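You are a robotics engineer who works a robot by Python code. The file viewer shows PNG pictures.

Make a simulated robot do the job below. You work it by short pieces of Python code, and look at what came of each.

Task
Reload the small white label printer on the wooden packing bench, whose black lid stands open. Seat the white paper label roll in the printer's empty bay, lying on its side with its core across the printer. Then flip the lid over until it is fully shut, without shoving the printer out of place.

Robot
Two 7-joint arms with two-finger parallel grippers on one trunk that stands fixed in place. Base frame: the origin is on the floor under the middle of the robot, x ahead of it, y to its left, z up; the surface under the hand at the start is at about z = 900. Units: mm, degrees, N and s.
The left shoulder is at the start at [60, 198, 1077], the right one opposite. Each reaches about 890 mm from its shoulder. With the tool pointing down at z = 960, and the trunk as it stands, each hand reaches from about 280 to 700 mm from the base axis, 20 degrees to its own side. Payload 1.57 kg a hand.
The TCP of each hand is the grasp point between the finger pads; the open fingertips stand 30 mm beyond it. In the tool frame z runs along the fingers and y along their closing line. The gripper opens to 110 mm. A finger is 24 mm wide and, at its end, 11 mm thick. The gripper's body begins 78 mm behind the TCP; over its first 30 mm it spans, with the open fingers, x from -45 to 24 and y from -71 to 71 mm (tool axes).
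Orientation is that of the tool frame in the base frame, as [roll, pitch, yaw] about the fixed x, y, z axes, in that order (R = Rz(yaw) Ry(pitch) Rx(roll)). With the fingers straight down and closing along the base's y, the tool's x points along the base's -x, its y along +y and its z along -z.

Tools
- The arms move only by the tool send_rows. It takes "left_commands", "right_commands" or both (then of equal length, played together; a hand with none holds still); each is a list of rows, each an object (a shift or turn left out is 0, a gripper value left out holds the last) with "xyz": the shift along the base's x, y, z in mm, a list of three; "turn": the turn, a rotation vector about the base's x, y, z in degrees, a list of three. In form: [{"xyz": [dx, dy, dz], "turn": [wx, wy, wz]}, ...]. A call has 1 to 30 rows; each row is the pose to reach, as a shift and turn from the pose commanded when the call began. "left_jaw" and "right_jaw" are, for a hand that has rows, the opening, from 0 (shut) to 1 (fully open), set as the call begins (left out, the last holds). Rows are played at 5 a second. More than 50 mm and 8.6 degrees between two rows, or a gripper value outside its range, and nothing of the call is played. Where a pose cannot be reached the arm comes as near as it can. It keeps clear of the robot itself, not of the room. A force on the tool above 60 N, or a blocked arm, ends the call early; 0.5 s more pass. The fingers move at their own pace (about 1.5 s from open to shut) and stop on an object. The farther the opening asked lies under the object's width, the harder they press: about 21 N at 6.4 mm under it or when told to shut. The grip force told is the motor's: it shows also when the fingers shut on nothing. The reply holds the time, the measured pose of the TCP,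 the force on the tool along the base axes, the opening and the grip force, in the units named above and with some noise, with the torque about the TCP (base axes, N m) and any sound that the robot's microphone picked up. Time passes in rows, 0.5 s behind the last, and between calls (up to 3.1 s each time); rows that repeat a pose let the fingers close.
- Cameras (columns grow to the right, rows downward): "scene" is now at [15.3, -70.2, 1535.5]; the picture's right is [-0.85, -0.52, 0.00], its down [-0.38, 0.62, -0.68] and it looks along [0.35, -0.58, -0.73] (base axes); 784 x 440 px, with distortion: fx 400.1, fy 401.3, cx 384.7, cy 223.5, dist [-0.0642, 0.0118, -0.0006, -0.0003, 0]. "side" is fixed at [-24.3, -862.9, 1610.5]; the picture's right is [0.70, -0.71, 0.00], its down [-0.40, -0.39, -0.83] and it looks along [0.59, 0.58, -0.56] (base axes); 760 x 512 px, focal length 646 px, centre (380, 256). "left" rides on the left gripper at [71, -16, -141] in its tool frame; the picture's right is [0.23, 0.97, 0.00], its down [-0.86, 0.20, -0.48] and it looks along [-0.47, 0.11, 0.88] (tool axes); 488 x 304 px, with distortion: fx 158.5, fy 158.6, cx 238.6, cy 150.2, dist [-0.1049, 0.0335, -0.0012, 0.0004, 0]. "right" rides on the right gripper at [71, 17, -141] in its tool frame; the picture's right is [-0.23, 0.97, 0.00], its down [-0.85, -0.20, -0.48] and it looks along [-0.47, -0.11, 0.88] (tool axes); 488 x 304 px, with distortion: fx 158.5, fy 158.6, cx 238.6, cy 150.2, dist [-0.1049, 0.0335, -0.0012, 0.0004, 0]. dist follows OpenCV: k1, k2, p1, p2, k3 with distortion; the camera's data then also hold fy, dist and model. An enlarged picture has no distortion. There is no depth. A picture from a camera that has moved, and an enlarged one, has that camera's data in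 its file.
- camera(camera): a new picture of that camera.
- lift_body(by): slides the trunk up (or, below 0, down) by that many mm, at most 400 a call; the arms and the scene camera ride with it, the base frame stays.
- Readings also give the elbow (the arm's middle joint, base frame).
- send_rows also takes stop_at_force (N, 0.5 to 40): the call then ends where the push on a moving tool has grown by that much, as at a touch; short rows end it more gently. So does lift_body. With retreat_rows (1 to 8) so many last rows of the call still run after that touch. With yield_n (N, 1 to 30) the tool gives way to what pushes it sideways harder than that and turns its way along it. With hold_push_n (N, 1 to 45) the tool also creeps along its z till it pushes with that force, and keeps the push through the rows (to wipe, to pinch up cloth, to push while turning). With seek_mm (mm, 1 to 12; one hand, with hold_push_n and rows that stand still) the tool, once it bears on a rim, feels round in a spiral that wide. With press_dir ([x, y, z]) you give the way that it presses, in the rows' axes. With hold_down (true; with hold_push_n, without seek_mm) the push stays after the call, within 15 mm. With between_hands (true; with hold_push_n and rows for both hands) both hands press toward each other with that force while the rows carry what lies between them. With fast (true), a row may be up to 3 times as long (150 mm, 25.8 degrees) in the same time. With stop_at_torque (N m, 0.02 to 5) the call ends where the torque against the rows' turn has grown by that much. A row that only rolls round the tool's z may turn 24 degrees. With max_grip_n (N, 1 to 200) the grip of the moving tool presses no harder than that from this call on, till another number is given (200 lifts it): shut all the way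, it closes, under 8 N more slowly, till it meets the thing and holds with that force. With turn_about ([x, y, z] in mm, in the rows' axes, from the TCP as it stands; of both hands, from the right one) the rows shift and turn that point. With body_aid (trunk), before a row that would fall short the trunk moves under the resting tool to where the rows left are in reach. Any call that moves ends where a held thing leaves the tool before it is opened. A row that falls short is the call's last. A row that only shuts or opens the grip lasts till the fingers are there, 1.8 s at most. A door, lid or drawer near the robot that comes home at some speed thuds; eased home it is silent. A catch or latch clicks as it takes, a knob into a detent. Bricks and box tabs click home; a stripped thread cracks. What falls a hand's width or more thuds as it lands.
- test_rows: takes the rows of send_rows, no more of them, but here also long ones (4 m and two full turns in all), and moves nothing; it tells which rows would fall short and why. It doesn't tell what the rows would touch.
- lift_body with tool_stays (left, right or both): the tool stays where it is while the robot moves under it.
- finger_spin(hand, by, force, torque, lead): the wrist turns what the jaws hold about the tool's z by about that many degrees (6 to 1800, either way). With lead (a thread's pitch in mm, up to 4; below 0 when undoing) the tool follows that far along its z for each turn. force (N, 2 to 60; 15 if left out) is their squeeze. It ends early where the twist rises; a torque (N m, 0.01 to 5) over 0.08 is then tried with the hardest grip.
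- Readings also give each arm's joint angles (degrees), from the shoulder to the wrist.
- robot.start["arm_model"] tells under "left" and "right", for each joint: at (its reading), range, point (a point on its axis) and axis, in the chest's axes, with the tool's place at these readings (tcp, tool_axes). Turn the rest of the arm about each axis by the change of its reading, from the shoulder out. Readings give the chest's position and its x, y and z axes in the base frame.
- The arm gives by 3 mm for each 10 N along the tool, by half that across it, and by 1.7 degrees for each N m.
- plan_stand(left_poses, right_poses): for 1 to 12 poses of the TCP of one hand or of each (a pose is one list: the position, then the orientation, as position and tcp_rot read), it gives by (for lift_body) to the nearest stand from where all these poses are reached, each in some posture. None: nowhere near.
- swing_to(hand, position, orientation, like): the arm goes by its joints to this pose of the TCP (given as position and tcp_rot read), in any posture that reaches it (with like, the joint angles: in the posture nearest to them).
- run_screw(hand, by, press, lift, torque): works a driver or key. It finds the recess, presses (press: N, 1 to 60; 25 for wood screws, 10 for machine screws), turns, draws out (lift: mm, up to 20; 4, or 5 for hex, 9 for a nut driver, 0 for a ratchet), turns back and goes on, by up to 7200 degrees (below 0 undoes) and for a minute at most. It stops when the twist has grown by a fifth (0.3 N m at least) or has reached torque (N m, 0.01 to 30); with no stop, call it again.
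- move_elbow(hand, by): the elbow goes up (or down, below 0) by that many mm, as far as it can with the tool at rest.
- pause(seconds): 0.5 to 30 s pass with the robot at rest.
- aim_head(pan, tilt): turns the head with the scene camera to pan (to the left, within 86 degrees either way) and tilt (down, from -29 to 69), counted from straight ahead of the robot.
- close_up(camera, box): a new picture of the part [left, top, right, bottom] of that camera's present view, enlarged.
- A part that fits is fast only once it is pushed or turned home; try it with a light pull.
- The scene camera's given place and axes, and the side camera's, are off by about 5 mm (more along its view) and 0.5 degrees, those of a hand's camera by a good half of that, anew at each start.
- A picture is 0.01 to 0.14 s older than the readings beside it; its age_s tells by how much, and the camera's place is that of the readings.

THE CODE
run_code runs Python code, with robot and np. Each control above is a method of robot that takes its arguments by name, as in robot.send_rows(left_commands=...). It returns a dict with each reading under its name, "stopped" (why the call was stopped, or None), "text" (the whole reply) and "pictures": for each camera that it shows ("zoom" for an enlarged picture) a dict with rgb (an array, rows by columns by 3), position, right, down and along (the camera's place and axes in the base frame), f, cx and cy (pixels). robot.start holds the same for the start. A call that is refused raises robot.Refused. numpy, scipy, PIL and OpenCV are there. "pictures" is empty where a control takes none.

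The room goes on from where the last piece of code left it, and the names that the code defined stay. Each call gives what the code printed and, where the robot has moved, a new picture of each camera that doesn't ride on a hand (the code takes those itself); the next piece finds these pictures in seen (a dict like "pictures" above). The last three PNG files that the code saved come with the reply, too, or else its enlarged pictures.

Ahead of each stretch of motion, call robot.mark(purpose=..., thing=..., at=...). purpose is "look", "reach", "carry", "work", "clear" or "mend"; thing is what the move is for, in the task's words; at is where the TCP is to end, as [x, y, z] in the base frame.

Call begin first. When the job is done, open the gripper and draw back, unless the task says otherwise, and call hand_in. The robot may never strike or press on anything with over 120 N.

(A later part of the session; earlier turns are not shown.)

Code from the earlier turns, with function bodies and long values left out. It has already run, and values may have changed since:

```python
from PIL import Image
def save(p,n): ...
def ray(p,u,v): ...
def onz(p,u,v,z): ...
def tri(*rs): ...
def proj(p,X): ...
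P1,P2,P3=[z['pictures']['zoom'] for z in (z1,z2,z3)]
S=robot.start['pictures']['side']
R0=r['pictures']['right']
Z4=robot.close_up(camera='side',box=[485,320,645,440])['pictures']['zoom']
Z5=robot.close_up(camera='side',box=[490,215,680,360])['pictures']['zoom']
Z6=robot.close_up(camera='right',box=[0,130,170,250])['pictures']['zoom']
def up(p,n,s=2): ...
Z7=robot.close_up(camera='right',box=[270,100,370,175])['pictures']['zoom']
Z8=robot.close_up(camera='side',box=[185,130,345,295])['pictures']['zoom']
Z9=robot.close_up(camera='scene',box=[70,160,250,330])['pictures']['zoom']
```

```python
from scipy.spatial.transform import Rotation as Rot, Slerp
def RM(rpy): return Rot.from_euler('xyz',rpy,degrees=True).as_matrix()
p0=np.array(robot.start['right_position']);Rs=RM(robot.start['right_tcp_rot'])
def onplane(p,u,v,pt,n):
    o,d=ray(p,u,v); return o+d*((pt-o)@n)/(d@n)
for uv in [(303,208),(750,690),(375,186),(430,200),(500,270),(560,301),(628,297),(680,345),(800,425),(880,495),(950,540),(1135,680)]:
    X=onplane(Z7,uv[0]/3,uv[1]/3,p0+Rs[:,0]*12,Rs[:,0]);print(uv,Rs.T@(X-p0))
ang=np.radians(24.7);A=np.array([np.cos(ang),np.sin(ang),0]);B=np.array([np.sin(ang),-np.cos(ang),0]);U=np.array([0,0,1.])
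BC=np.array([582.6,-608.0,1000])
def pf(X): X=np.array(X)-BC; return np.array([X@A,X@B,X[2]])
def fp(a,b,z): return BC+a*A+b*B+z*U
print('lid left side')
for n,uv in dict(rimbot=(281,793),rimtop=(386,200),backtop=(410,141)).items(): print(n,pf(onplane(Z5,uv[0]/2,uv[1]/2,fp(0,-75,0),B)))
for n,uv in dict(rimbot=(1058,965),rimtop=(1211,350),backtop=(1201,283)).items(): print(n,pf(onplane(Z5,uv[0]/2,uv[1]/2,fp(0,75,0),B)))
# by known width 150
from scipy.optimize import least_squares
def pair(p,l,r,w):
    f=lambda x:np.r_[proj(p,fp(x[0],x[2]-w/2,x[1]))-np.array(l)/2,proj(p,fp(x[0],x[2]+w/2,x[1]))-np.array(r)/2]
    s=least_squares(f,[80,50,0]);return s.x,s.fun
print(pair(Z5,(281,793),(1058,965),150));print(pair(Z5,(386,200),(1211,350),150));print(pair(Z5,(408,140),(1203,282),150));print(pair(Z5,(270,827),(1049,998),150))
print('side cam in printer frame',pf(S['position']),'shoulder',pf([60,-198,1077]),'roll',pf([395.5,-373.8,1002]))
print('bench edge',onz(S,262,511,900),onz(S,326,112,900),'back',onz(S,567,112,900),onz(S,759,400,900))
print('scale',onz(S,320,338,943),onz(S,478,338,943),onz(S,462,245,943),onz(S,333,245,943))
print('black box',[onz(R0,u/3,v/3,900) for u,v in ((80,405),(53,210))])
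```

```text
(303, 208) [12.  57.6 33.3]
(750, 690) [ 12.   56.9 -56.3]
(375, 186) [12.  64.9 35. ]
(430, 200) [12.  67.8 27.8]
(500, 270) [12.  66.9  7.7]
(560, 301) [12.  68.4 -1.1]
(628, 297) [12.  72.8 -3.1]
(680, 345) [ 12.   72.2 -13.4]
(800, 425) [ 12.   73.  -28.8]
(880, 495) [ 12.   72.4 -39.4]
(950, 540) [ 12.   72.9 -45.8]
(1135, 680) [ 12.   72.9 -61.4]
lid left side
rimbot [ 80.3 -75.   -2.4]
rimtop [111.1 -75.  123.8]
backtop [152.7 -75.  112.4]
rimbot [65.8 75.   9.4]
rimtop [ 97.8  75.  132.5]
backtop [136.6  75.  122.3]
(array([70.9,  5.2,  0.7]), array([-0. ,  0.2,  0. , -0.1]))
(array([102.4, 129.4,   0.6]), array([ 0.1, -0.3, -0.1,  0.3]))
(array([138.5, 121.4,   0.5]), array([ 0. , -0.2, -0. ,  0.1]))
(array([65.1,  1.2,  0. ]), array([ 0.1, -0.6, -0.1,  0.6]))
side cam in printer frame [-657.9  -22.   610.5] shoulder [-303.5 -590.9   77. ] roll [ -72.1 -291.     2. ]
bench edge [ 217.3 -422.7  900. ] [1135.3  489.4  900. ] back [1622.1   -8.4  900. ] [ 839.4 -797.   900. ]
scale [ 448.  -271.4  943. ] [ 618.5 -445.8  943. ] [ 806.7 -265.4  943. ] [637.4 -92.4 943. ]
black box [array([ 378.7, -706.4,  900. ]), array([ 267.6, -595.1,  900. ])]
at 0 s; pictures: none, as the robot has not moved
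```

```python
r0=fp(102.4,0,129.4); rl=(fp(102.4,0,129.4)-fp(70.9,0,5.2)); rl/=np.linalg.norm(rl); nl=np.cross(rl,B); 
if nl@A<0: nl=-nl
for uv in ((640,191),(956,248)):
    X=onplane(Z5,uv[0]/2,uv[1]/2,r0,rl); print('tab base',pf(X),(X-r0)@nl)
Xb=X
for uv in ((652,122),(973,178),(657,115),(970,168)):
    X=onplane(Z5,uv[0]/2,uv[1]/2,Xb,nl); print('tab top',pf(X),(X-r0)@rl)
M=robot.start['arm_model']['right']; q0=np.array(M['at']);PT=np.array(M['point']);AX=np.array(M['axis']);RG=np.array(M['range'])
CH=np.array(robot.start['chest position']);CA=np.array(robot.start['chest axes']).T
def fk(q,dz=0):
    R=np.eye(3);t=np.zeros(3);pts=[]
    for i in range(7):
        pts.append(R@PT[i]+t)
        Ri=Rot.from_rotvec(AX[i]/np.linalg.norm(AX[i])*np.radians(q[i]-q0[i])).as_matrix()
        t=t+R@(PT[i]-Ri@PT[i]);R=R@Ri
    c=CH+[0,0,dz]
    return CA@(R@np.array(M['tcp'])+t)+c,CA@R@np.array(M['tool_axes']).T,[CA@p+c for p in pts]
def ik(p,R,qi,dz=0,w=0.02):
    def f(q):
        pp,RR,_=fk(q,dz);return np.r_[pp-p,Rot.from_matrix(RR@R.T).as_rotvec()*300,w*(q-qi)]
    s=least_squares(f,np.clip(qi,RG[:,0]+.1,RG[:,1]-.1),bounds=(RG[:,0],RG[:,1]));return s.x,np.linalg.norm(s.fun[:6])
def Rg(az,pitch):
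    h=np.array([np.cos(np.radians(az)),np.sin(np.radians(az)),0]);c,s=np.cos(np.radians(pitch)),np.sin(np.radians(pitch))
    z=c*h-s*U;y=np.cross(U,h);return np.c_[np.cross(y,z),y,z]
print(fk(q0)[:2])
ROLL=np.array([395.7,-373.8,951])
def track(p1,R1,p2,R2,q,dz=0,n=8):
    sl=Slerp([0,1],Rot.from_matrix([R1,R2]));m=0
    for t in np.linspace(0,1,n+1)[1:]:
        q,e=ik(p1+(p2-p1)*t,sl(t).as_matrix(),q,dz);m=max(m,e)
    return q,e,m
for pitch in (20,30,40):
    for az in (-85,-65,-45,0,20,40):
        R=Rg(az,pitch);p=ROLL-20*R[:,2]
        q,e,m=track(p0,Rs,p,R,q0);print(pitch,az,q,round(e,1),round(m,1),fk(q)[2][3])
for dz in (0,60):
  for phi in (10,15,20,25,30,40):
    R=Rg(24.7+90,90+phi);p=fp(0,0,-15)-20*R[:,2]
    for h in (0,75):
        q,e=ik(p+h*U,R,np.array([50,50,20,40,0,70,-130.]),dz);print(dz,phi,h,q,round(e,1))
```

```text
tab base [135.5 -28.9 121. ] 34.19075026535873
tab base [135.5  30.6 121. ] 34.11061806037558
tab top [139.  -29.2 134.9] 14.307557184538815
tab top [139.   30.9 135. ] 14.388710952845962
tab top [139.4 -28.5 136.4] 15.879851057259527
tab top [139.5  29.9 136.8] 16.24430255106674
(array([ 431.5, -198.9, 1086.1]), array([[-1.,  0.,  0.],
       [ 0.,  1., -0.],
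       [-0., -0., -1.]]))
20 -85 [-31.9  31.8 -23.  132.8 -79.3  81.  159.2] 0.0 0.0 [ 229.  -199.3 1336.4]
20 -65 [ -23.    23.5  -14.3  147.  -101.    81.   162.8] 10.8 16.7 [ 205.7 -241.7 1346.8]
20 -45 [ 99.6 -84.  103.5 147.   46.4 -13.7  35.5] 74.3 74.3 [ 145.5   71.9 1200.8]
20 0 [-32.1 -63.1 -85.6 147.   -1.4   1.1 -89.7] 43.2 51.0 [-152.9 -412.6 1149.8]
20 20 [-32.5 -64.9 -83.9 141.4 -10.7  20.6 -86.5] 0.0 2.3 [-154.9 -413.3 1141.5]
20 40 [ -48.   -36.4 -101.8  124.    30.    50.2 -127. ] 0.0 0.0 [ -40.2 -436.4 1249.3]
30 -85 [-15.1  21.1  -6.3 133.6 -80.3  81.  152.4] 0.0 0.0 [ 199.9 -261.2 1346.1]
30 -65 [  23.1   13.8   31.4  147.  -100.5   81.   148.8] 8.8 8.8 [ 162.2 -320.7 1342.7]
30 -45 [ 98.1 -66.3  88.8 147.    6.5  -5.3  51. ] 64.2 64.2 [ 135.1   15.6 1287.4]
30 0 [-26.9 -44.  -72.3 147.   -1.4   2.5 -69.9] 37.9 37.9 [-108.5 -393.9 1249.5]
30 20 [-29.5 -48.9 -76.6 141.6  -0.4  20.  -85.7] 0.0 0.0 [-120.2 -404.  1224.3]
30 40 [ -43.7  -25.4  -95.6  125.4   31.2   48.6 -122.9] 0.0 0.0 [ -13.1 -405.9 1295.8]
40 -85 [ 19.3  14.9  27.8 133.2 -79.8  81.  144.7] 0.0 0.0 [ 169.2 -317.4 1341.5]
40 -65 [ 33.7   2.9  39.1 146.7 -92.   65.6 137.3] 0.0 0.0 [ 108.3 -308.7 1362.6]
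40 -45 [ 92.9 -49.8  77.4 147.   -9.4   1.5  49.3] 41.9 41.9 [ 106.4  -54.8 1347.2]
40 0 [-13.7 -30.6 -53.  147.   -3.6   6.3 -52.1] 22.3 22.3 [ -67.5 -350.5 1315.5]
40 20 [-21.3 -32.2 -65.3 140.2  13.1  22.7 -88.1] 0.0 0.0 [ -69.6 -371.4 1299.6]
40 40 [  21.4   -1.   -34.5  126.    47.5   56.4 -130.7] 0.0 0.0 [  74.9 -331.  1356.8]
0 10 0 [  22.1   49.5  -26.    30.3   -1.    81.  -151.4] 5.0
0 10 75 [  16.2   41.5  -31.2   35.9   -0.2   81.  -152.2] 28.5
0 15 0 [  31.1   42.3    6.    42.3  -31.3   74.5 -140.5] 0.0
0 15 75 [  15.3   43.2  -33.4   33.1   -0.5   81.  -151.6] 9.9
0 20 0 [  31.1   36.7    6.7   54.   -36.4   66.3 -134.8] 0.0
0 20 75 [  27.5   37.9    5.6   39.8  -34.5   78.4 -140.3] 0.0
0 25 0 [  30.6   32.7    6.7   63.   -42.1   59.5 -128.7] 0.0
0 25 75 [  28.2   31.9    7.7   52.2  -40.2   70.3 -134.2] 0.0
0 30 0 [  29.9   29.7    6.4   70.5  -48.9   53.9 -121.6] 0.0
0 30 75 [  28.5   27.8    8.8   61.5  -46.3   63.9 -128. ] 0.0
0 40 0 [  29.    25.9    6.8   82.6  -66.9   46.6 -103.7] 0.0
0 40 75 [  29.    22.3   10.6   76.   -61.    54.6 -113.3] 0.0
60 10 0 [  33.3   49.9    5.3   36.8  -27.4   75.3 -143.3] 0.0
60 10 75 [  20.9   47.8  -27.4   31.7   -0.5   81.  -151.7] 9.2
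60 15 0 [  33.2   43.3    5.7   50.2  -32.2   65.9 -137.6] 0.0
60 15 75 [  30.4   42.6    5.7   39.3  -31.    77.  -141.5] 0.0
60 20 0 [  32.3   38.9    5.1   59.9  -37.3   58.3 -131.8] 0.0
60 20 75 [  30.6   36.5    6.8   51.9  -36.2   68.5 -135.7] 0.0
60 25 0 [  30.9   35.6    3.9   67.8  -43.3   51.8 -125. ] 0.0
60 25 75 [  30.3   32.3    7.2   61.3  -41.8   61.6 -129.7] 0.0
60 30 0 [  29.2   33.2    2.3   74.5  -50.8   46.4 -116.9] 0.0
60 30 75 [  29.8   29.1    7.1   69.1  -48.4   55.8 -122.8] 0.0
60 40 0 [ 28.3  30.4   2.8  85.3 -72.6  41.  -95.4] 0.0
60 40 75 [  29.2   24.9    7.7   81.5  -65.6   48.1 -105.7] 0.0
at 0 s; pictures: none, as the robot has not moved
```

```python
Za=robot.close_up(camera='right',box=[0,0,200,170])['pictures']['zoom']
Zb=robot.close_up(camera='scene',box=[420,150,784,440])['pictures']['zoom']
L0=robot.camera(camera='left')['pictures']['left']
up(Za,'a.png',3);up(Zb,'b.png');up(L0,'c.png',3)
```

```text
at 0 s; pictures: a.png, b.png, c.png
```

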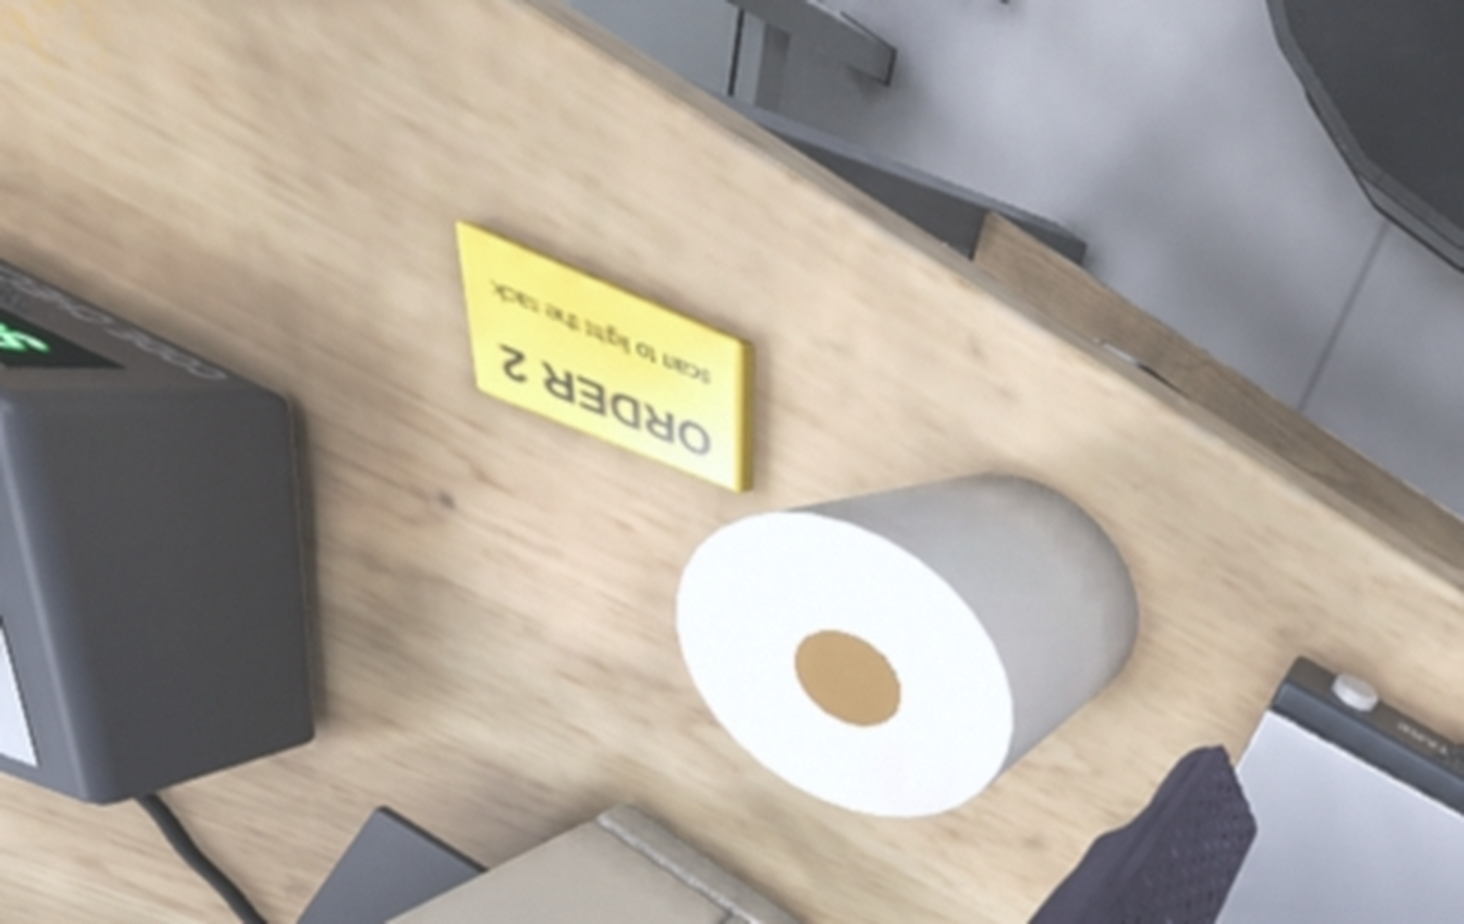

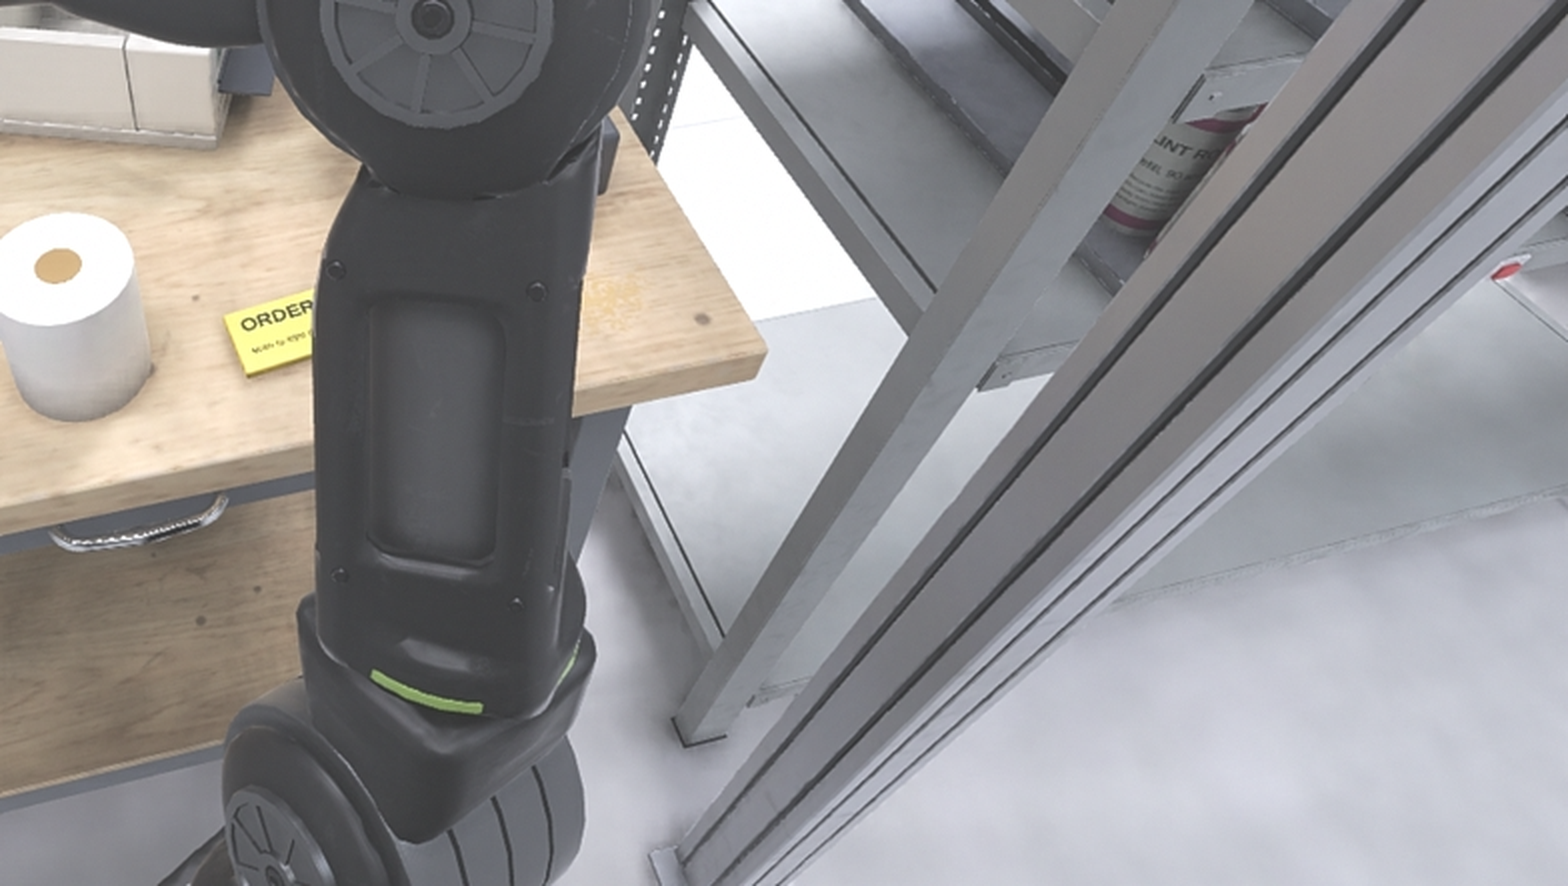

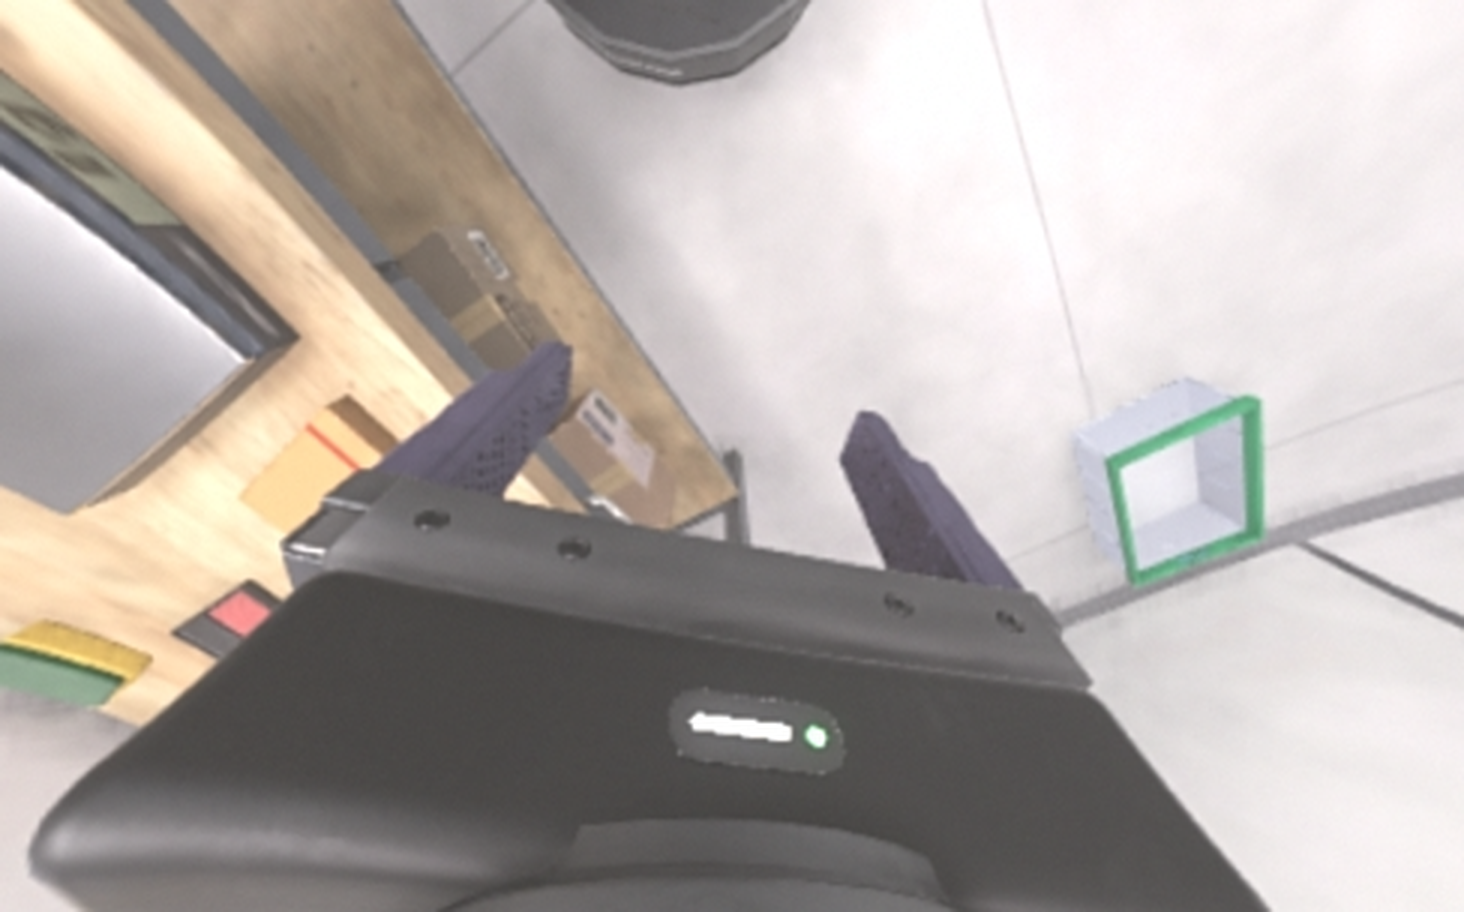

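```python
b1=onz(Za,290/3,398/3,900);b2=onz(Za,313/3,738/3,900);print('box',b1,b2,tri(ray(Za,95/3,803/3),(b2,U)))
print('post',onz(Zb,680/2,850/2,0),'shelf',onz(Zb,680/2,730/2,0))
print('roll',tri(ray(P2,357,153),ray(P3,345.5,268),ray(Za,847/3,677/3)),onz(Za,847/3,677/3,1002))
from scipy.interpolate import CubicSpline, PchipInterpolator
cur=[p0.copy(),Rs.copy()]
def rows(poses):
    return [{'xyz':[float(v) for v in p-cur[0]],'turn':[float(v) for v in np.degrees(Rot.from_matrix(R@cur[1].T).as_rotvec())]} for p,R in poses]
def show(r):
    print({k:v for k,v in r.items() if k.startswith('right') or k in('stopped','time_s') or not (k.startswith('left') or k in('text','pictures','chest axes','head pan, tilt'))})
def go(poses,**k):
    r=robot.send_rows(right_commands=rows(poses),**k);show(r)
    if r['stopped']: cur[0],cur[1]=np.array(r['right_position']),RM(r['right_tcp_rot'])
    else: cur[0],cur[1]=poses[-1][0].copy(),poses[-1][1].copy()
    return r
def bez(P,t):
    P=[np.array(p,float) for p in P]
    while len(P)>1: P=[(1-t)*a+t*b for a,b in zip(P,P[1:])]
    return P[0]
def ease(n,k=3):
    v=np.minimum(1,np.minimum(np.arange(1,n+1),np.arange(n,0,-1))/k);return np.cumsum(v)/v.sum()
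def curve(P,R2,n,k=3,start=None):
    s=start or cur
    sl=Slerp([0,1],Rot.from_matrix([s[1],R2]));return [(bez([s[0]]+P,t),sl(min(t,1)).as_matrix()) for t in ease(n,k)]
def boxpts(x,y,z,s=6):
    g=[np.linspace(a,b,max(2,int(abs(b-a)/s)+1)) for a,b in (x,y,z)];return np.array(np.meshgrid(*g)).reshape(3,-1).T
def hand(g):
    h=g/2;return np.vstack([boxpts((-12,12),(s*h,s*(h+11)),(0,30)) for s in(1,-1)]+[boxpts((-12,12),(s*h,s*(h+16)),(-78,0)) for s in(1,-1)]+[boxpts((-45,24),(-71,71),(-130,-78),10),boxpts((-45,45),(-45,45),(-290,-130),12),boxpts((55,100),(-5,40),(-175,-130),10)])
def dcyl(X):
    d=np.c_[np.linalg.norm(X[:,:2]-ROLL[:2],axis=1)-46,X[:,2]-1002];return (np.linalg.norm(np.maximum(d,0),axis=1)+np.minimum(d.max(1),0)).min()
PHI=24
RGr=Rg(35,PHI);G=ROLL-21*RGr[:,2];PRE=G-55*RGr[:,2]
path=curve([[370,-290,1100],PRE-50*RGr[:,2]+30*U,PRE],RGr,13)
q=q0.copy();H=hand(110)
for p,R in path+[(G,RGr)]:
    q,e=ik(p,R,q);X=H@R.T+p;print(p,q,round(e,1),fk(q)[2][3],fk(q)[2][5],round(dcyl(X)),round(X[:,2].min()))
print(robot.test_rows(right_commands=rows(path+[(G,RGr)]))['text'])
```

```text
box [ 269.8 -595.3  900. ] [ 379.8 -706.3  900. ] (array([ 379.4, -706.3,  963.1]), [0.4, 0.4])
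post [-148.9 -622.1   -0. ] shelf [-100.4 -757.4    0. ]
roll (array([ 395.3, -373.9, 1002.1]), [1.1, 0.5, 1.3]) [ 394.  -373.7 1002. ]
[ 428.3 -206.7 1086.8] [ 21.2   0.6  33.5 107.  -20.3  75.8  16.7] 0.0 [  97.7 -298.3 1367.9] [ 420.5 -209.4 1329.6] 79 1056
[ 416.6 -224.5 1087.6] [ 22.5  -6.5  29.7 112.1 -16.3  70.6   8.4] 0.0 [  63.2 -288.3 1373.6] [ 392.6 -232.9 1329.3] 66 1055
[ 399.4 -252.6 1086. ] [ 22.4 -15.5  21.5 119.  -10.8  63.9  -4.7] 0.0 [  18.6 -274.5 1374.6] [ 351.7 -270.5 1323.6] 50 1051
[ 382.9 -281.5 1081.1] [ 21.  -22.4  12.  124.8  -6.1  58.4 -18.3] 0.0 [ -16.6 -266.2 1369.6] [ 312.5 -309.7 1312. ] 42 1044
[ 367.7 -310.1 1073.5] [ 18.9 -27.2   1.3 129.1  -2.   54.1 -32.1] 0.0 [ -43.1 -264.6 1361.8] [ 276.  -349.6 1295.1] 34 1036
[ 354.3 -337.4 1063.7] [ 16.  -30.3 -10.4 131.8   1.8  50.9 -46.3] 0.0 [ -62.2 -269.9 1352.9] [ 242.9 -388.7 1273.5] 24 1026
[ 343.1 -362.2 1052. ] [ 11.8 -31.9 -23.1 133.    5.5  49.  -60.5] 0.0 [ -75.1 -281.8 1343.4] [ 214.  -426.  1247.7] 14 1015
[ 334.7 -383.6 1039. ] [  5.7 -32.7 -36.6 132.8   9.2  48.2 -74.1] 0.0 [ -83.7 -300.  1332.5] [ 190.  -460.2 1218.5] 14 1003
[ 329.6 -400.5 1025. ] [ -2.6 -33.6 -50.7 131.5  12.1  48.3 -86.1] 0.0 [ -90.5 -323.8 1317.6] [ 171.6 -490.  1186.5] 20 991
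[ 328.3 -411.9 1010.5] [-12.6 -36.3 -64.3 129.7  13.1  48.8 -95.4] 0.0 [ -99.  -351.9 1294.9] [ 159.6 -514.2 1152.4] 26 980
[ 331.2 -416.6  996. ] [ -22.2  -41.1  -75.5  127.8   12.3   49.1 -101.9] 0.0 [-108.3 -380.4 1263.9] [ 154.5 -531.6 1116.8] 24 969
[ 335.7 -415.5  986.5] [ -27.7  -44.9  -81.3  126.7   11.5   49.2 -105.6] 0.0 [-112.7 -398.  1240.5] [ 155.3 -538.9 1092.8] 22 953
[ 338.8 -413.6  981.9] [ -30.2  -46.9  -83.7  126.3   11.1   49.2 -107.4] 0.0 [-114.2 -406.2 1228.4] [ 157.  -541.  1080.7] 20 943
[ 380.  -384.8  959.5] [ -40.1  -47.3  -88.8  129.    11.4   39.1 -107.4] 0.0 [ -89.9 -433.2 1214.2] [ 198.2 -512.2 1058.3] 9 921
every row is in reach
at 0 s; pictures: scene, side
```

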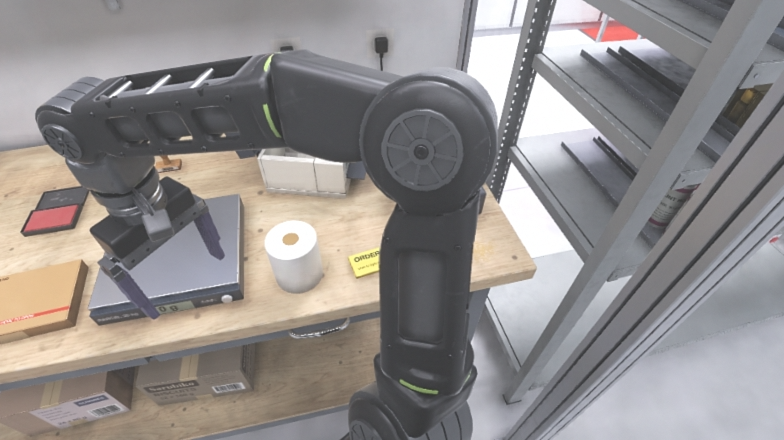

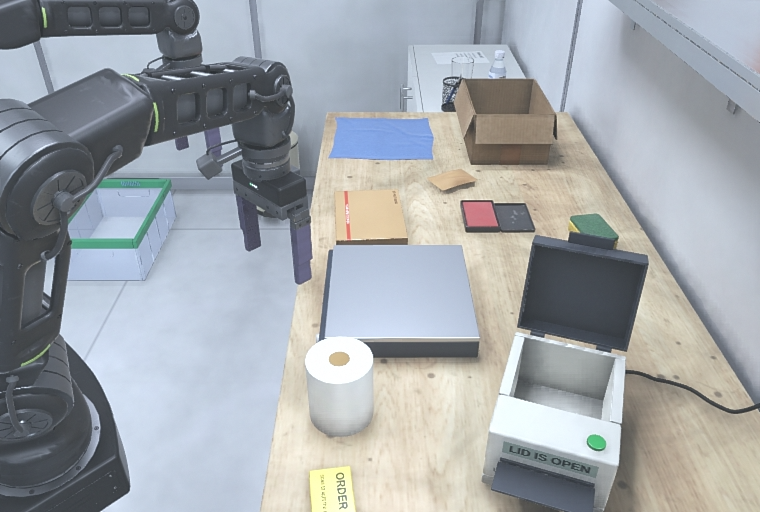

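```python
RPl=Rg(24.7+90,90+PHI)
ABOVE=fp(0,0,62)-21*RPl[:,2];IN=fp(0,0,-15)-21*RPl[:,2]
car=curve([G+150*U,ABOVE+60*U,ABOVE],RPl,13,start=(G,RGr))
t=robot.test_rows(right_commands=rows(path+[(G,RGr)]+car+[(IN,RPl)]))['text'];print(t)
if t.startswith('every'):
    path=curve([[360,-290,1105],PRE-50*RGr[:,2]+35*U,PRE],RGr,14)
    robot.mark(purpose='reach',thing='white paper label roll',at=G.tolist())
    r=go(path,right_jaw=1)
    R1=robot.camera(camera='right')['pictures']['right'];up(R1,'a.png',3)
    Zc=robot.close_up(camera='right',box=[140,40,340,200])['pictures']['zoom'];up(Zc,'b.png',3)
```

```text
right hand would fall short: row 23, 24 (row 23: joint 6 at its end (1 is at the shoulder); short by 14.0 mm and 4.0 degrees; another posture of the arm reaches the last pose; with body_aid the robot looks for a place from which the rows are in reach)
at 0 s; pictures: scene, side
```

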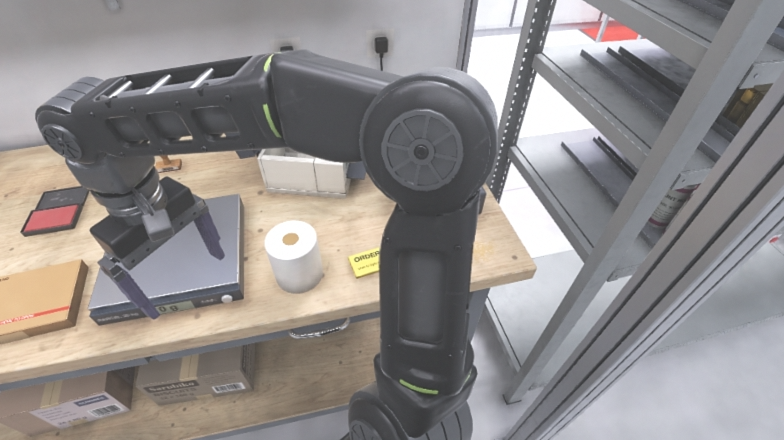

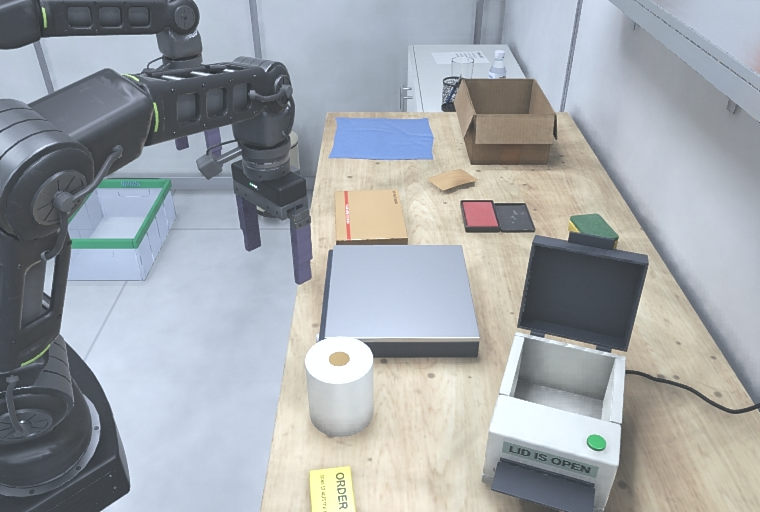

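```python
def pfs(X): X=X-BC; return np.c_[X@A,X@B,X[:,2]]
def dbox(Y,lo,hi):
    d=np.maximum(np.array(lo)-Y,Y-np.array(hi));return (np.linalg.norm(np.maximum(d,0),axis=1)+np.minimum(d.max(1),0)).min()
HG=np.array([69.,1.])
def dprinter(X,lid=104.2):
    Y=pfs(X);d=min(dbox(Y,(-124,-75,-100),(-58,75,0)),dbox(Y,(58,-75,-100),(65,75,0)),dbox(Y,(-58,-75,-100),(58,-61.5,0)),dbox(Y,(-58,61.5,-100),(58,75,0)))
    c,s=np.cos(np.radians(lid)),np.sin(np.radians(lid));a=Y[:,0]-HG[0];z=Y[:,2]-HG[1]
    L=np.c_[-a*c+z*s,Y[:,1],a*s+z*c]
    return round(d,1),round(dbox(L,(4,-75,0),(133,75,38.5)),1),round(dbox(L,(133,-30,34.5),(149,30,38.5)),1)
th=np.linspace(0,2*np.pi,36);RP=np.array([[46*np.cos(t),46*np.sin(t),z] for t in th for z in np.linspace(-51,51,15)]);RPt=(RP+ROLL-G)@RGr
def carry(G,RGr,bulge,n=14):
    c=curve([G+140*U,ABOVE+25*U-70*B,ABOVE],RPl,n,start=(G,RGr))
    return [(p,Rot.from_rotvec(-A*np.radians(bulge)*np.sin(np.pi*t**1.5)).as_matrix()@R) for (p,R),t in zip(c,ease(n))]
for bulge in (0,8,14):
    car=carry(G,RGr,bulge)
    print(bulge,robot.test_rows(right_commands=rows(path+[(G,RGr)]+car+[(IN,RPl)]))['text'])
    qq=q.copy()
    for p,R in car:
        qq,e=ik(p,R,qq);print(p,qq,round(e,1),dprinter(RPt@R.T+p))
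```

```text
0 every row is in reach
[ 380.4 -385.2  970.9] [ -38.8  -44.7  -85.6  128.4   11.    40.7 -106.5] 0.0 (np.float64(168.0), np.float64(212.9), np.float64(307.2))
[ 383.3 -387.8  991.8] [ -36.8  -40.   -79.8  126.2    9.8   44.  -104.5] 0.0 (np.float64(161.0), np.float64(210.0), np.float64(299.1))
[ 392.7 -396.3 1018.9] [ -36.   -33.9  -73.4  121.     7.    49.1 -102.4] 0.0 (np.float64(144.6), np.float64(196.4), np.float64(284.0))
[ 407.  -409.5 1041.1] [ -38.2  -27.9  -71.2  113.9    4.1   54.4 -101.9] 0.0 (np.float64(122.3), np.float64(174.0), np.float64(266.0))
[ 425.1 -426.5 1058.9] [ -44.3  -21.5  -74.2  105.7    1.5   59.5 -103.5] 0.0 (np.float64(97.3), np.float64(147.9), np.float64(242.9))
[ 446.  -446.5 1072.4] [ -58.2  -17.4  -84.8   96.6   -3.3   64.3 -104.7] 0.0 (np.float64(75.2), np.float64(121.3), np.float64(215.5))
[ 468.5 -468.7 1082.2] [ -77.5  -20.   -96.8   87.1  -15.1   69.7 -102.5] 0.0 (np.float64(56.0), np.float64(95.6), np.float64(186.4))
[ 491.7 -492.2 1088.6] [ -93.5  -24.4 -105.1   77.5  -27.5   75.8 -102.4] 0.0 (np.float64(35.1), np.float64(74.3), np.float64(158.6))
[ 514.4 -516.1 1091.9] [-106.9  -28.5 -112.5   68.1  -37.9   81.  -105.8] 0.0 (np.float64(12.2), np.float64(60.1), np.float64(134.3))
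[ 535.6 -539.7 1092.4] [-124.5  -27.8 -134.    59.5  -36.7   81.  -115.4] 0.0 (np.float64(15.2), np.float64(48.2), np.float64(115.2))
[ 554.1 -562.2 1090.6] [-129.   -31.3 -135.3   55.3  -45.9   81.  -119.9] 4.6 (np.float64(25.5), np.float64(39.0), np.float64(103.1))
[ 569.  -582.6 1086.7] [-129.   -35.2 -129.8   53.8  -58.5   81.  -123.1] 7.8 (np.float64(24.9), np.float64(35.1), np.float64(98.5))
[ 576.3 -594.7 1083.2] [-129.   -37.6 -126.7   53.4  -66.6   81.  -125.4] 7.2 (np.float64(19.8), np.float64(35.2), np.float64(99.9))
[ 579.  -600.2 1081.2] [-129.   -38.8 -125.3   53.3  -70.4   81.  -126.6] 5.9 (np.float64(19.2), np.float64(35.9), np.float64(101.7))
8 every row is in reach
[ 380.4 -385.2  970.9] [ -38.7  -44.7  -85.5  128.4   11.    40.6 -106.5] 0.0 (np.float64(167.9), np.float64(213.0), np.float64(307.3))
[ 383.3 -387.8  991.8] [ -36.5  -40.1  -79.4  126.5    9.6   43.6 -104.8] 0.0 (np.float64(160.4), np.float64(210.0), np.float64(299.3))
[ 392.7 -396.3 1018.9] [ -34.9  -34.1  -72.2  121.8    6.4   47.9 -103. ] 0.0 (np.float64(143.1), np.float64(195.4), np.float64(284.8))
[ 407.  -409.5 1041.1] [ -35.5  -28.3  -68.1  115.7    2.7   52.  -102.5] 0.0 (np.float64(120.0), np.float64(171.6), np.float64(267.2))
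[ 425.1 -426.5 1058.9] [ -38.5  -21.9  -67.8  108.6   -0.6   55.6 -104.1] 0.0 (np.float64(95.3), np.float64(145.2), np.float64(242.9))
[ 446.  -446.5 1072.4] [ -44.6  -14.4  -72.8  101.2   -2.2   58.6 -108.1] 0.0 (np.float64(74.9), np.float64(118.4), np.float64(213.9))
[ 468.5 -468.7 1082.2] [ -35.2    3.1  -72.5   93.5   11.6   61.4 -124. ] 0.0 (np.float64(55.2), np.float64(93.6), np.float64(183.9))
[ 491.7 -492.2 1088.6] [ -27.2   13.   -68.9   85.7   14.8   63.4 -131.4] 0.0 (np.float64(31.7), np.float64(74.3), np.float64(156.0))
[ 514.4 -516.1 1091.9] [ -20.9   20.7  -66.1   77.8   15.3   64.7 -136.7] 0.0 (np.float64(11.5), np.float64(60.1), np.float64(132.4))
[ 535.6 -539.7 1092.4] [ -15.3   27.4  -64.    69.9   15.    65.8 -141.3] 0.0 (np.float64(21.1), np.float64(47.6), np.float64(114.4))
[ 554.1 -562.2 1090.6] [ -10.    33.4  -62.2   62.    14.3   66.9 -145.7] 0.0 (np.float64(26.3), np.float64(38.2), np.float64(103.0))
[ 569.  -582.6 1086.7] [  -5.4   38.4  -60.9   54.7   13.3   67.8 -150.2] 0.0 (np.float64(23.4), np.float64(34.6), np.float64(98.6))
[ 576.3 -594.7 1083.2] [  -3.    41.1  -60.4   50.9   12.4   68.  -153.4] 0.0 (np.float64(19.2), np.float64(35.0), np.float64(100.0))
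[ 579.  -600.2 1081.2] [  -2.1   42.2  -60.2   49.6   11.8   67.7 -155. ] 0.0 (np.float64(19.2), np.float64(35.9), np.float64(101.7))
14 every row is in reach
[ 380.4 -385.2  970.9] [ -38.7  -44.7  -85.5  128.5   11.    40.6 -106.6] 0.0 (np.float64(167.8), np.float64(213.0), np.float64(307.3))
[ 383.3 -387.8  991.8] [ -36.3  -40.1  -79.2  126.7    9.4   43.3 -105. ] 0.0 (np.float64(160.0), np.float64(210.0), np.float64(299.5))
[ 392.7 -396.3 1018.9] [ -34.   -34.2  -71.2  122.5    5.9   47.  -103.4] 0.0 (np.float64(142.0), np.float64(194.6), np.float64(285.4))
[ 407.  -409.5 1041.1] [ -33.6  -28.6  -65.8  117.     1.6   50.2 -102.9] 0.0 (np.float64(118.4), np.float64(169.9), np.float64(267.8))
[ 425.1 -426.5 1058.9] [ -34.8  -22.7  -63.4  110.9   -2.8   52.7 -104. ] 0.0 (np.float64(94.2), np.float64(143.2), np.float64(242.3))
[ 446.  -446.5 1072.4] [ -37.3  -15.8  -64.1  104.6   -6.    54.3 -107. ] 0.0 (np.float64(74.8), np.float64(116.7), np.float64(212.1))
[ 468.5 -468.7 1082.2] [ -39.6   -6.3  -68.1   98.2   -4.9   54.9 -113.7] 0.0 (np.float64(53.9), np.float64(92.4), np.float64(181.5))
[ 491.7 -492.2 1088.6] [ -33.2    5.5  -67.    91.6    1.1   55.1 -123.7] 0.0 (np.float64(28.7), np.float64(74.6), np.float64(153.8))
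[ 514.4 -516.1 1091.9] [ -26.2   14.5  -64.1   84.6    3.6   55.7 -130.4] 0.0 (np.float64(15.5), np.float64(60.1), np.float64(130.8))
[ 535.6 -539.7 1092.4] [ -19.6   22.2  -61.4   76.8    4.7   57.2 -136. ] 0.0 (np.float64(24.4), np.float64(47.1), np.float64(113.8))
[ 554.1 -562.2 1090.6] [ -12.9   29.   -58.8   68.1    5.4   59.9 -141.4] 0.0 (np.float64(26.4), np.float64(37.5), np.float64(102.8))
[ 569.  -582.6 1086.7] [  -6.3   35.1  -56.3   58.7    6.    63.5 -146.9] 0.0 (np.float64(22.3), np.float64(34.2), np.float64(98.8))
[ 576.3 -594.7 1083.2] [  -2.2   38.7  -54.9   52.5    6.2   66.2 -150.8] 0.0 (np.float64(18.8), np.float64(34.9), np.float64(100.1))
[ 579.  -600.2 1081.2] [  -0.3   40.3  -54.2   49.6    6.2   67.4 -152.8] 0.0 (np.float64(19.2), np.float64(35.9), np.float64(101.7))
at 0 s; pictures: scene, side
```

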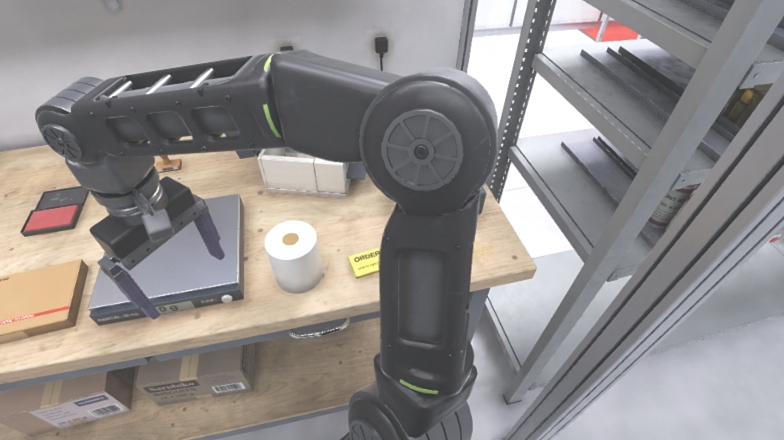

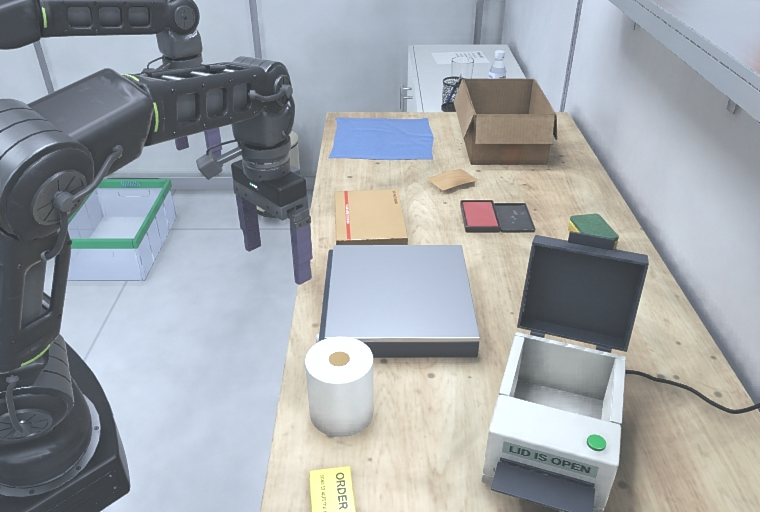

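```python
path=curve([[360,-290,1105],PRE-50*RGr[:,2]+35*U,PRE],RGr,14)
robot.mark(purpose='reach',thing='white paper label roll',at=G.tolist())
r=go(path,right_jaw=1)
R1=robot.camera(camera='right')['pictures']['right'];up(R1,'a.png',3)
Zc=robot.close_up(camera='right',box=[140,40,340,200])['pictures']['zoom'];up(Zc,'b.png',3)
```

```text
{'stopped': None, 'time_s': 4.0, 'right_position': [337.8, -414.5, 982.9], 'right_tcp_rot': [-179.7, 66.0, -144.9], 'right_ft_force': [0.6, 0.6, -0.8], 'right_torque': [-0.02, -0.02, -0.02], 'right_finger_gap': 110.2, 'right_grip_force': 0.1, 'right_joint angles': [-28.2, -37.5, -86.4, 126.4, 23.1, 52.2, -118.4], 'right_elbow': [-85.4, -395.7, 1265.9], "right joints allow a turn about the tool's z of": [310.0, -100.0], 'trunk travel left (down, up)': [-525.0, 65.0], 'chest position': [1.6, -0.7, 1076.3]}
at 4 s; pictures: scene, side, a.png, b.png
```

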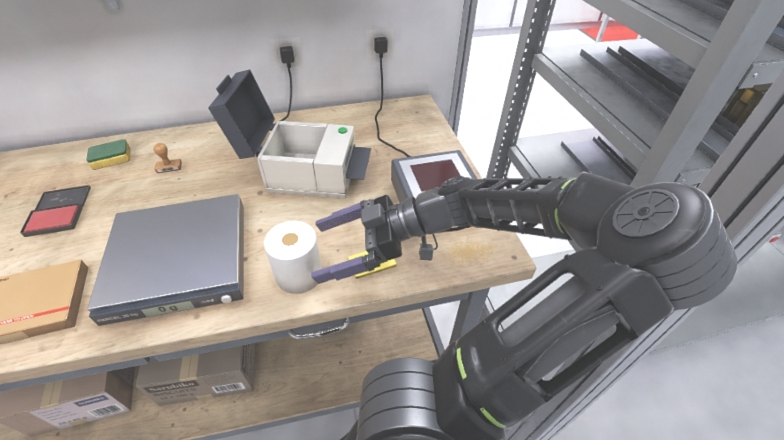

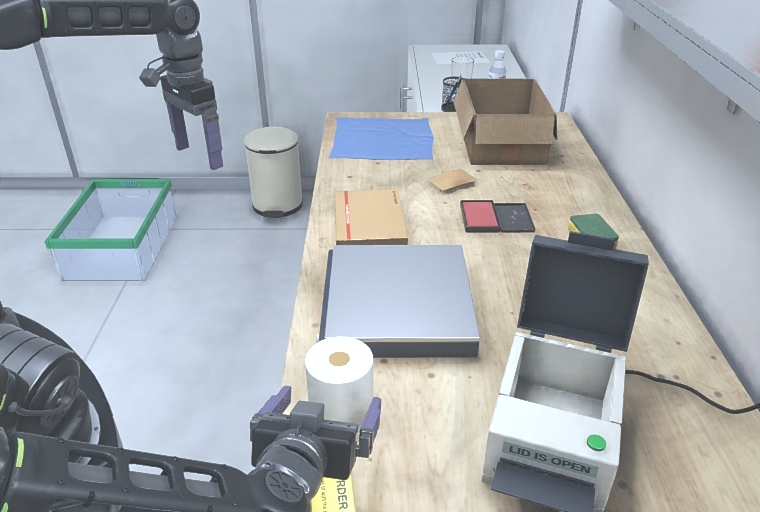

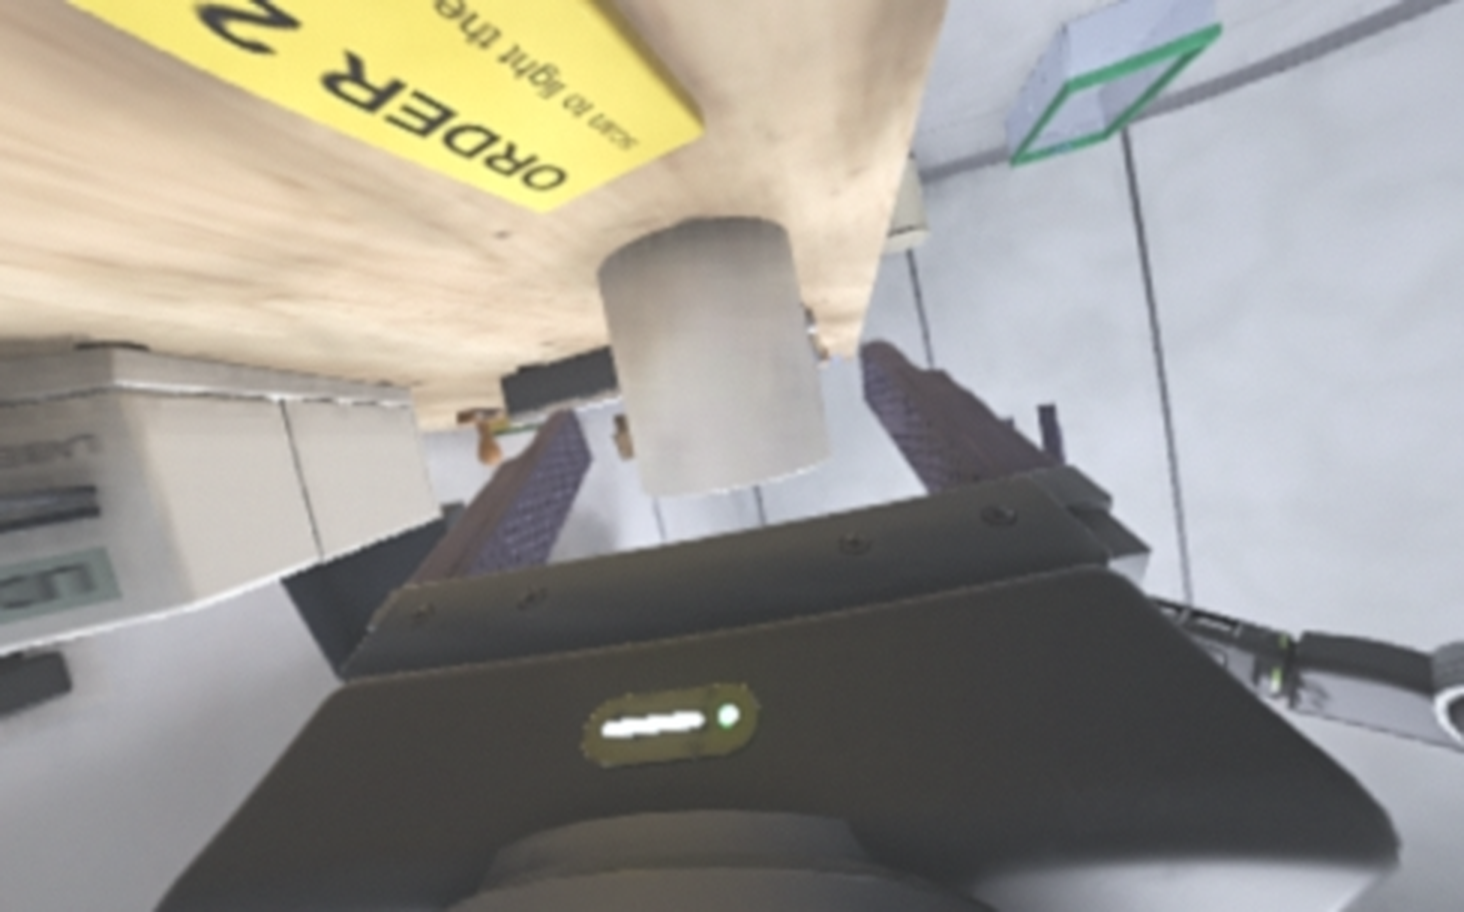

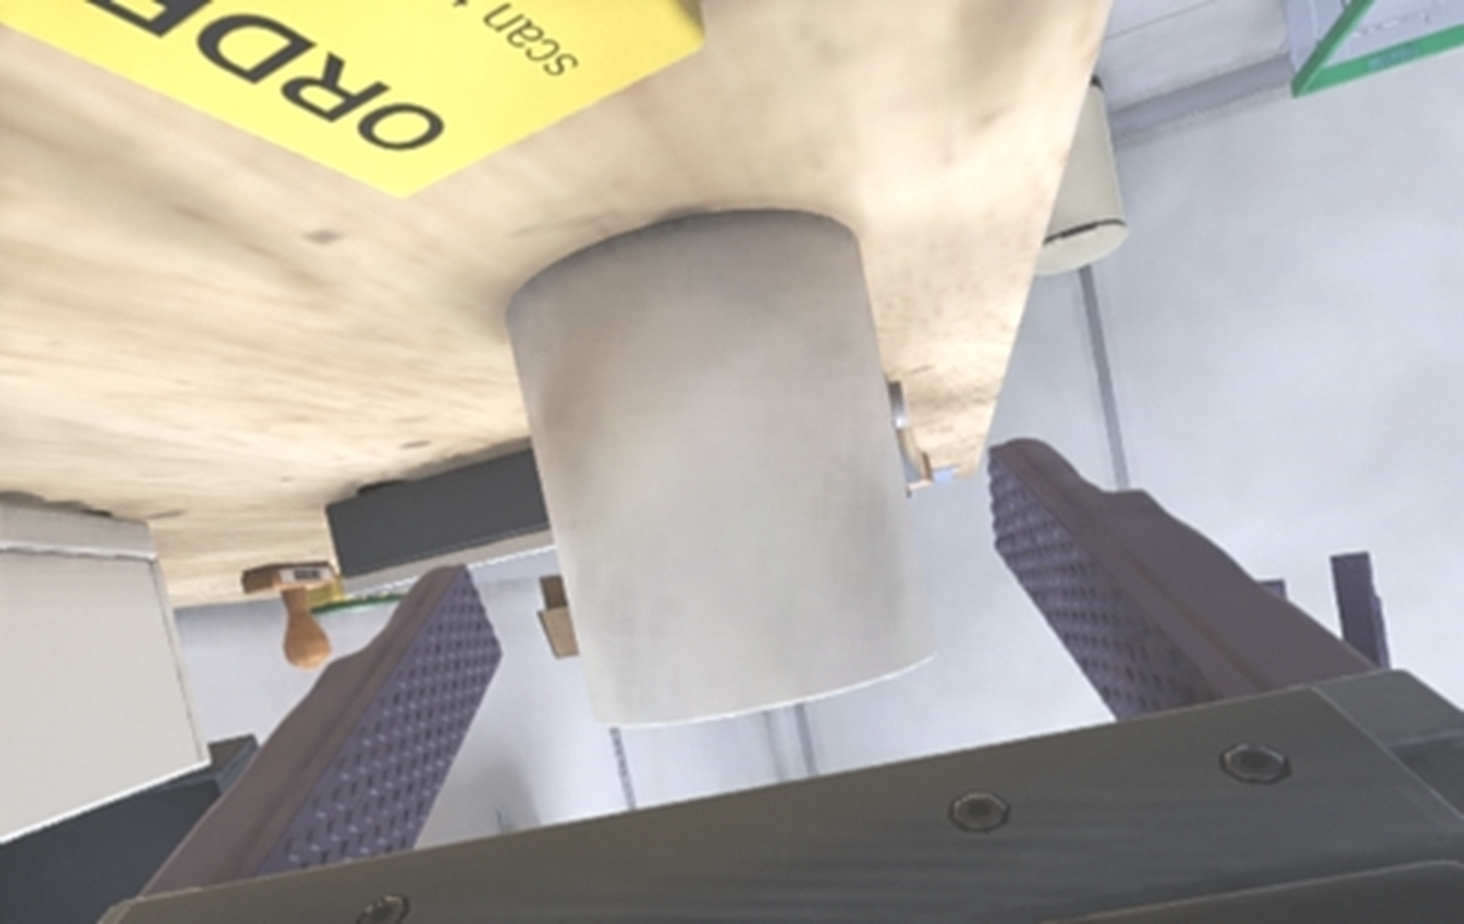

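```python
p1=np.array(r['right_position']);Rs1=RM(r['right_tcp_rot'])
Zd=robot.close_up(camera='scene',box=[245,110,385,200])['pictures']['zoom']
Ze=robot.close_up(camera='scene',box=[250,200,400,300])['pictures']['zoom']
Zf=robot.close_up(camera='scene',box=[170,62,330,168])['pictures']['zoom']
Zg=robot.close_up(camera='side',box=[245,330,400,450])['pictures']['zoom']
up(Zd,'a.png');up(Ze,'b.png');up(Zf,'c.png')
for n,p,pp,RR in (('R0',R0,p0,Rs),('Z7',Z7,p0,Rs),('R1',R1,p1,Rs1),('Zc',Zc,p1,Rs1)): print(n,RR.T@(p['position']-pp),1000*RR.T@p['along'])
print(Zd['position'],1000*Zd['along'],P3['position'],1000*P3['along'])
```

```text
R0 [  72.6   16.1 -139.4] [-466.7 -108.3  877.8]
Z7 [  72.6   16.1 -139.4] [-466.7 -108.3  877.8]
R1 [  72.4   16.6 -141.5] [-468.  -104.8  877.5]
Zc [  72.4   16.6 -141.5] [-468.  -104.8  877.5]
[  14.2  -71.2 1535.7] [ 355.5 -579.4 -733.4] [  15.3  -70.2 1535.5] [ 355.  -579.9 -733.3]
at 4 s; pictures: a.png, b.png, c.png
```

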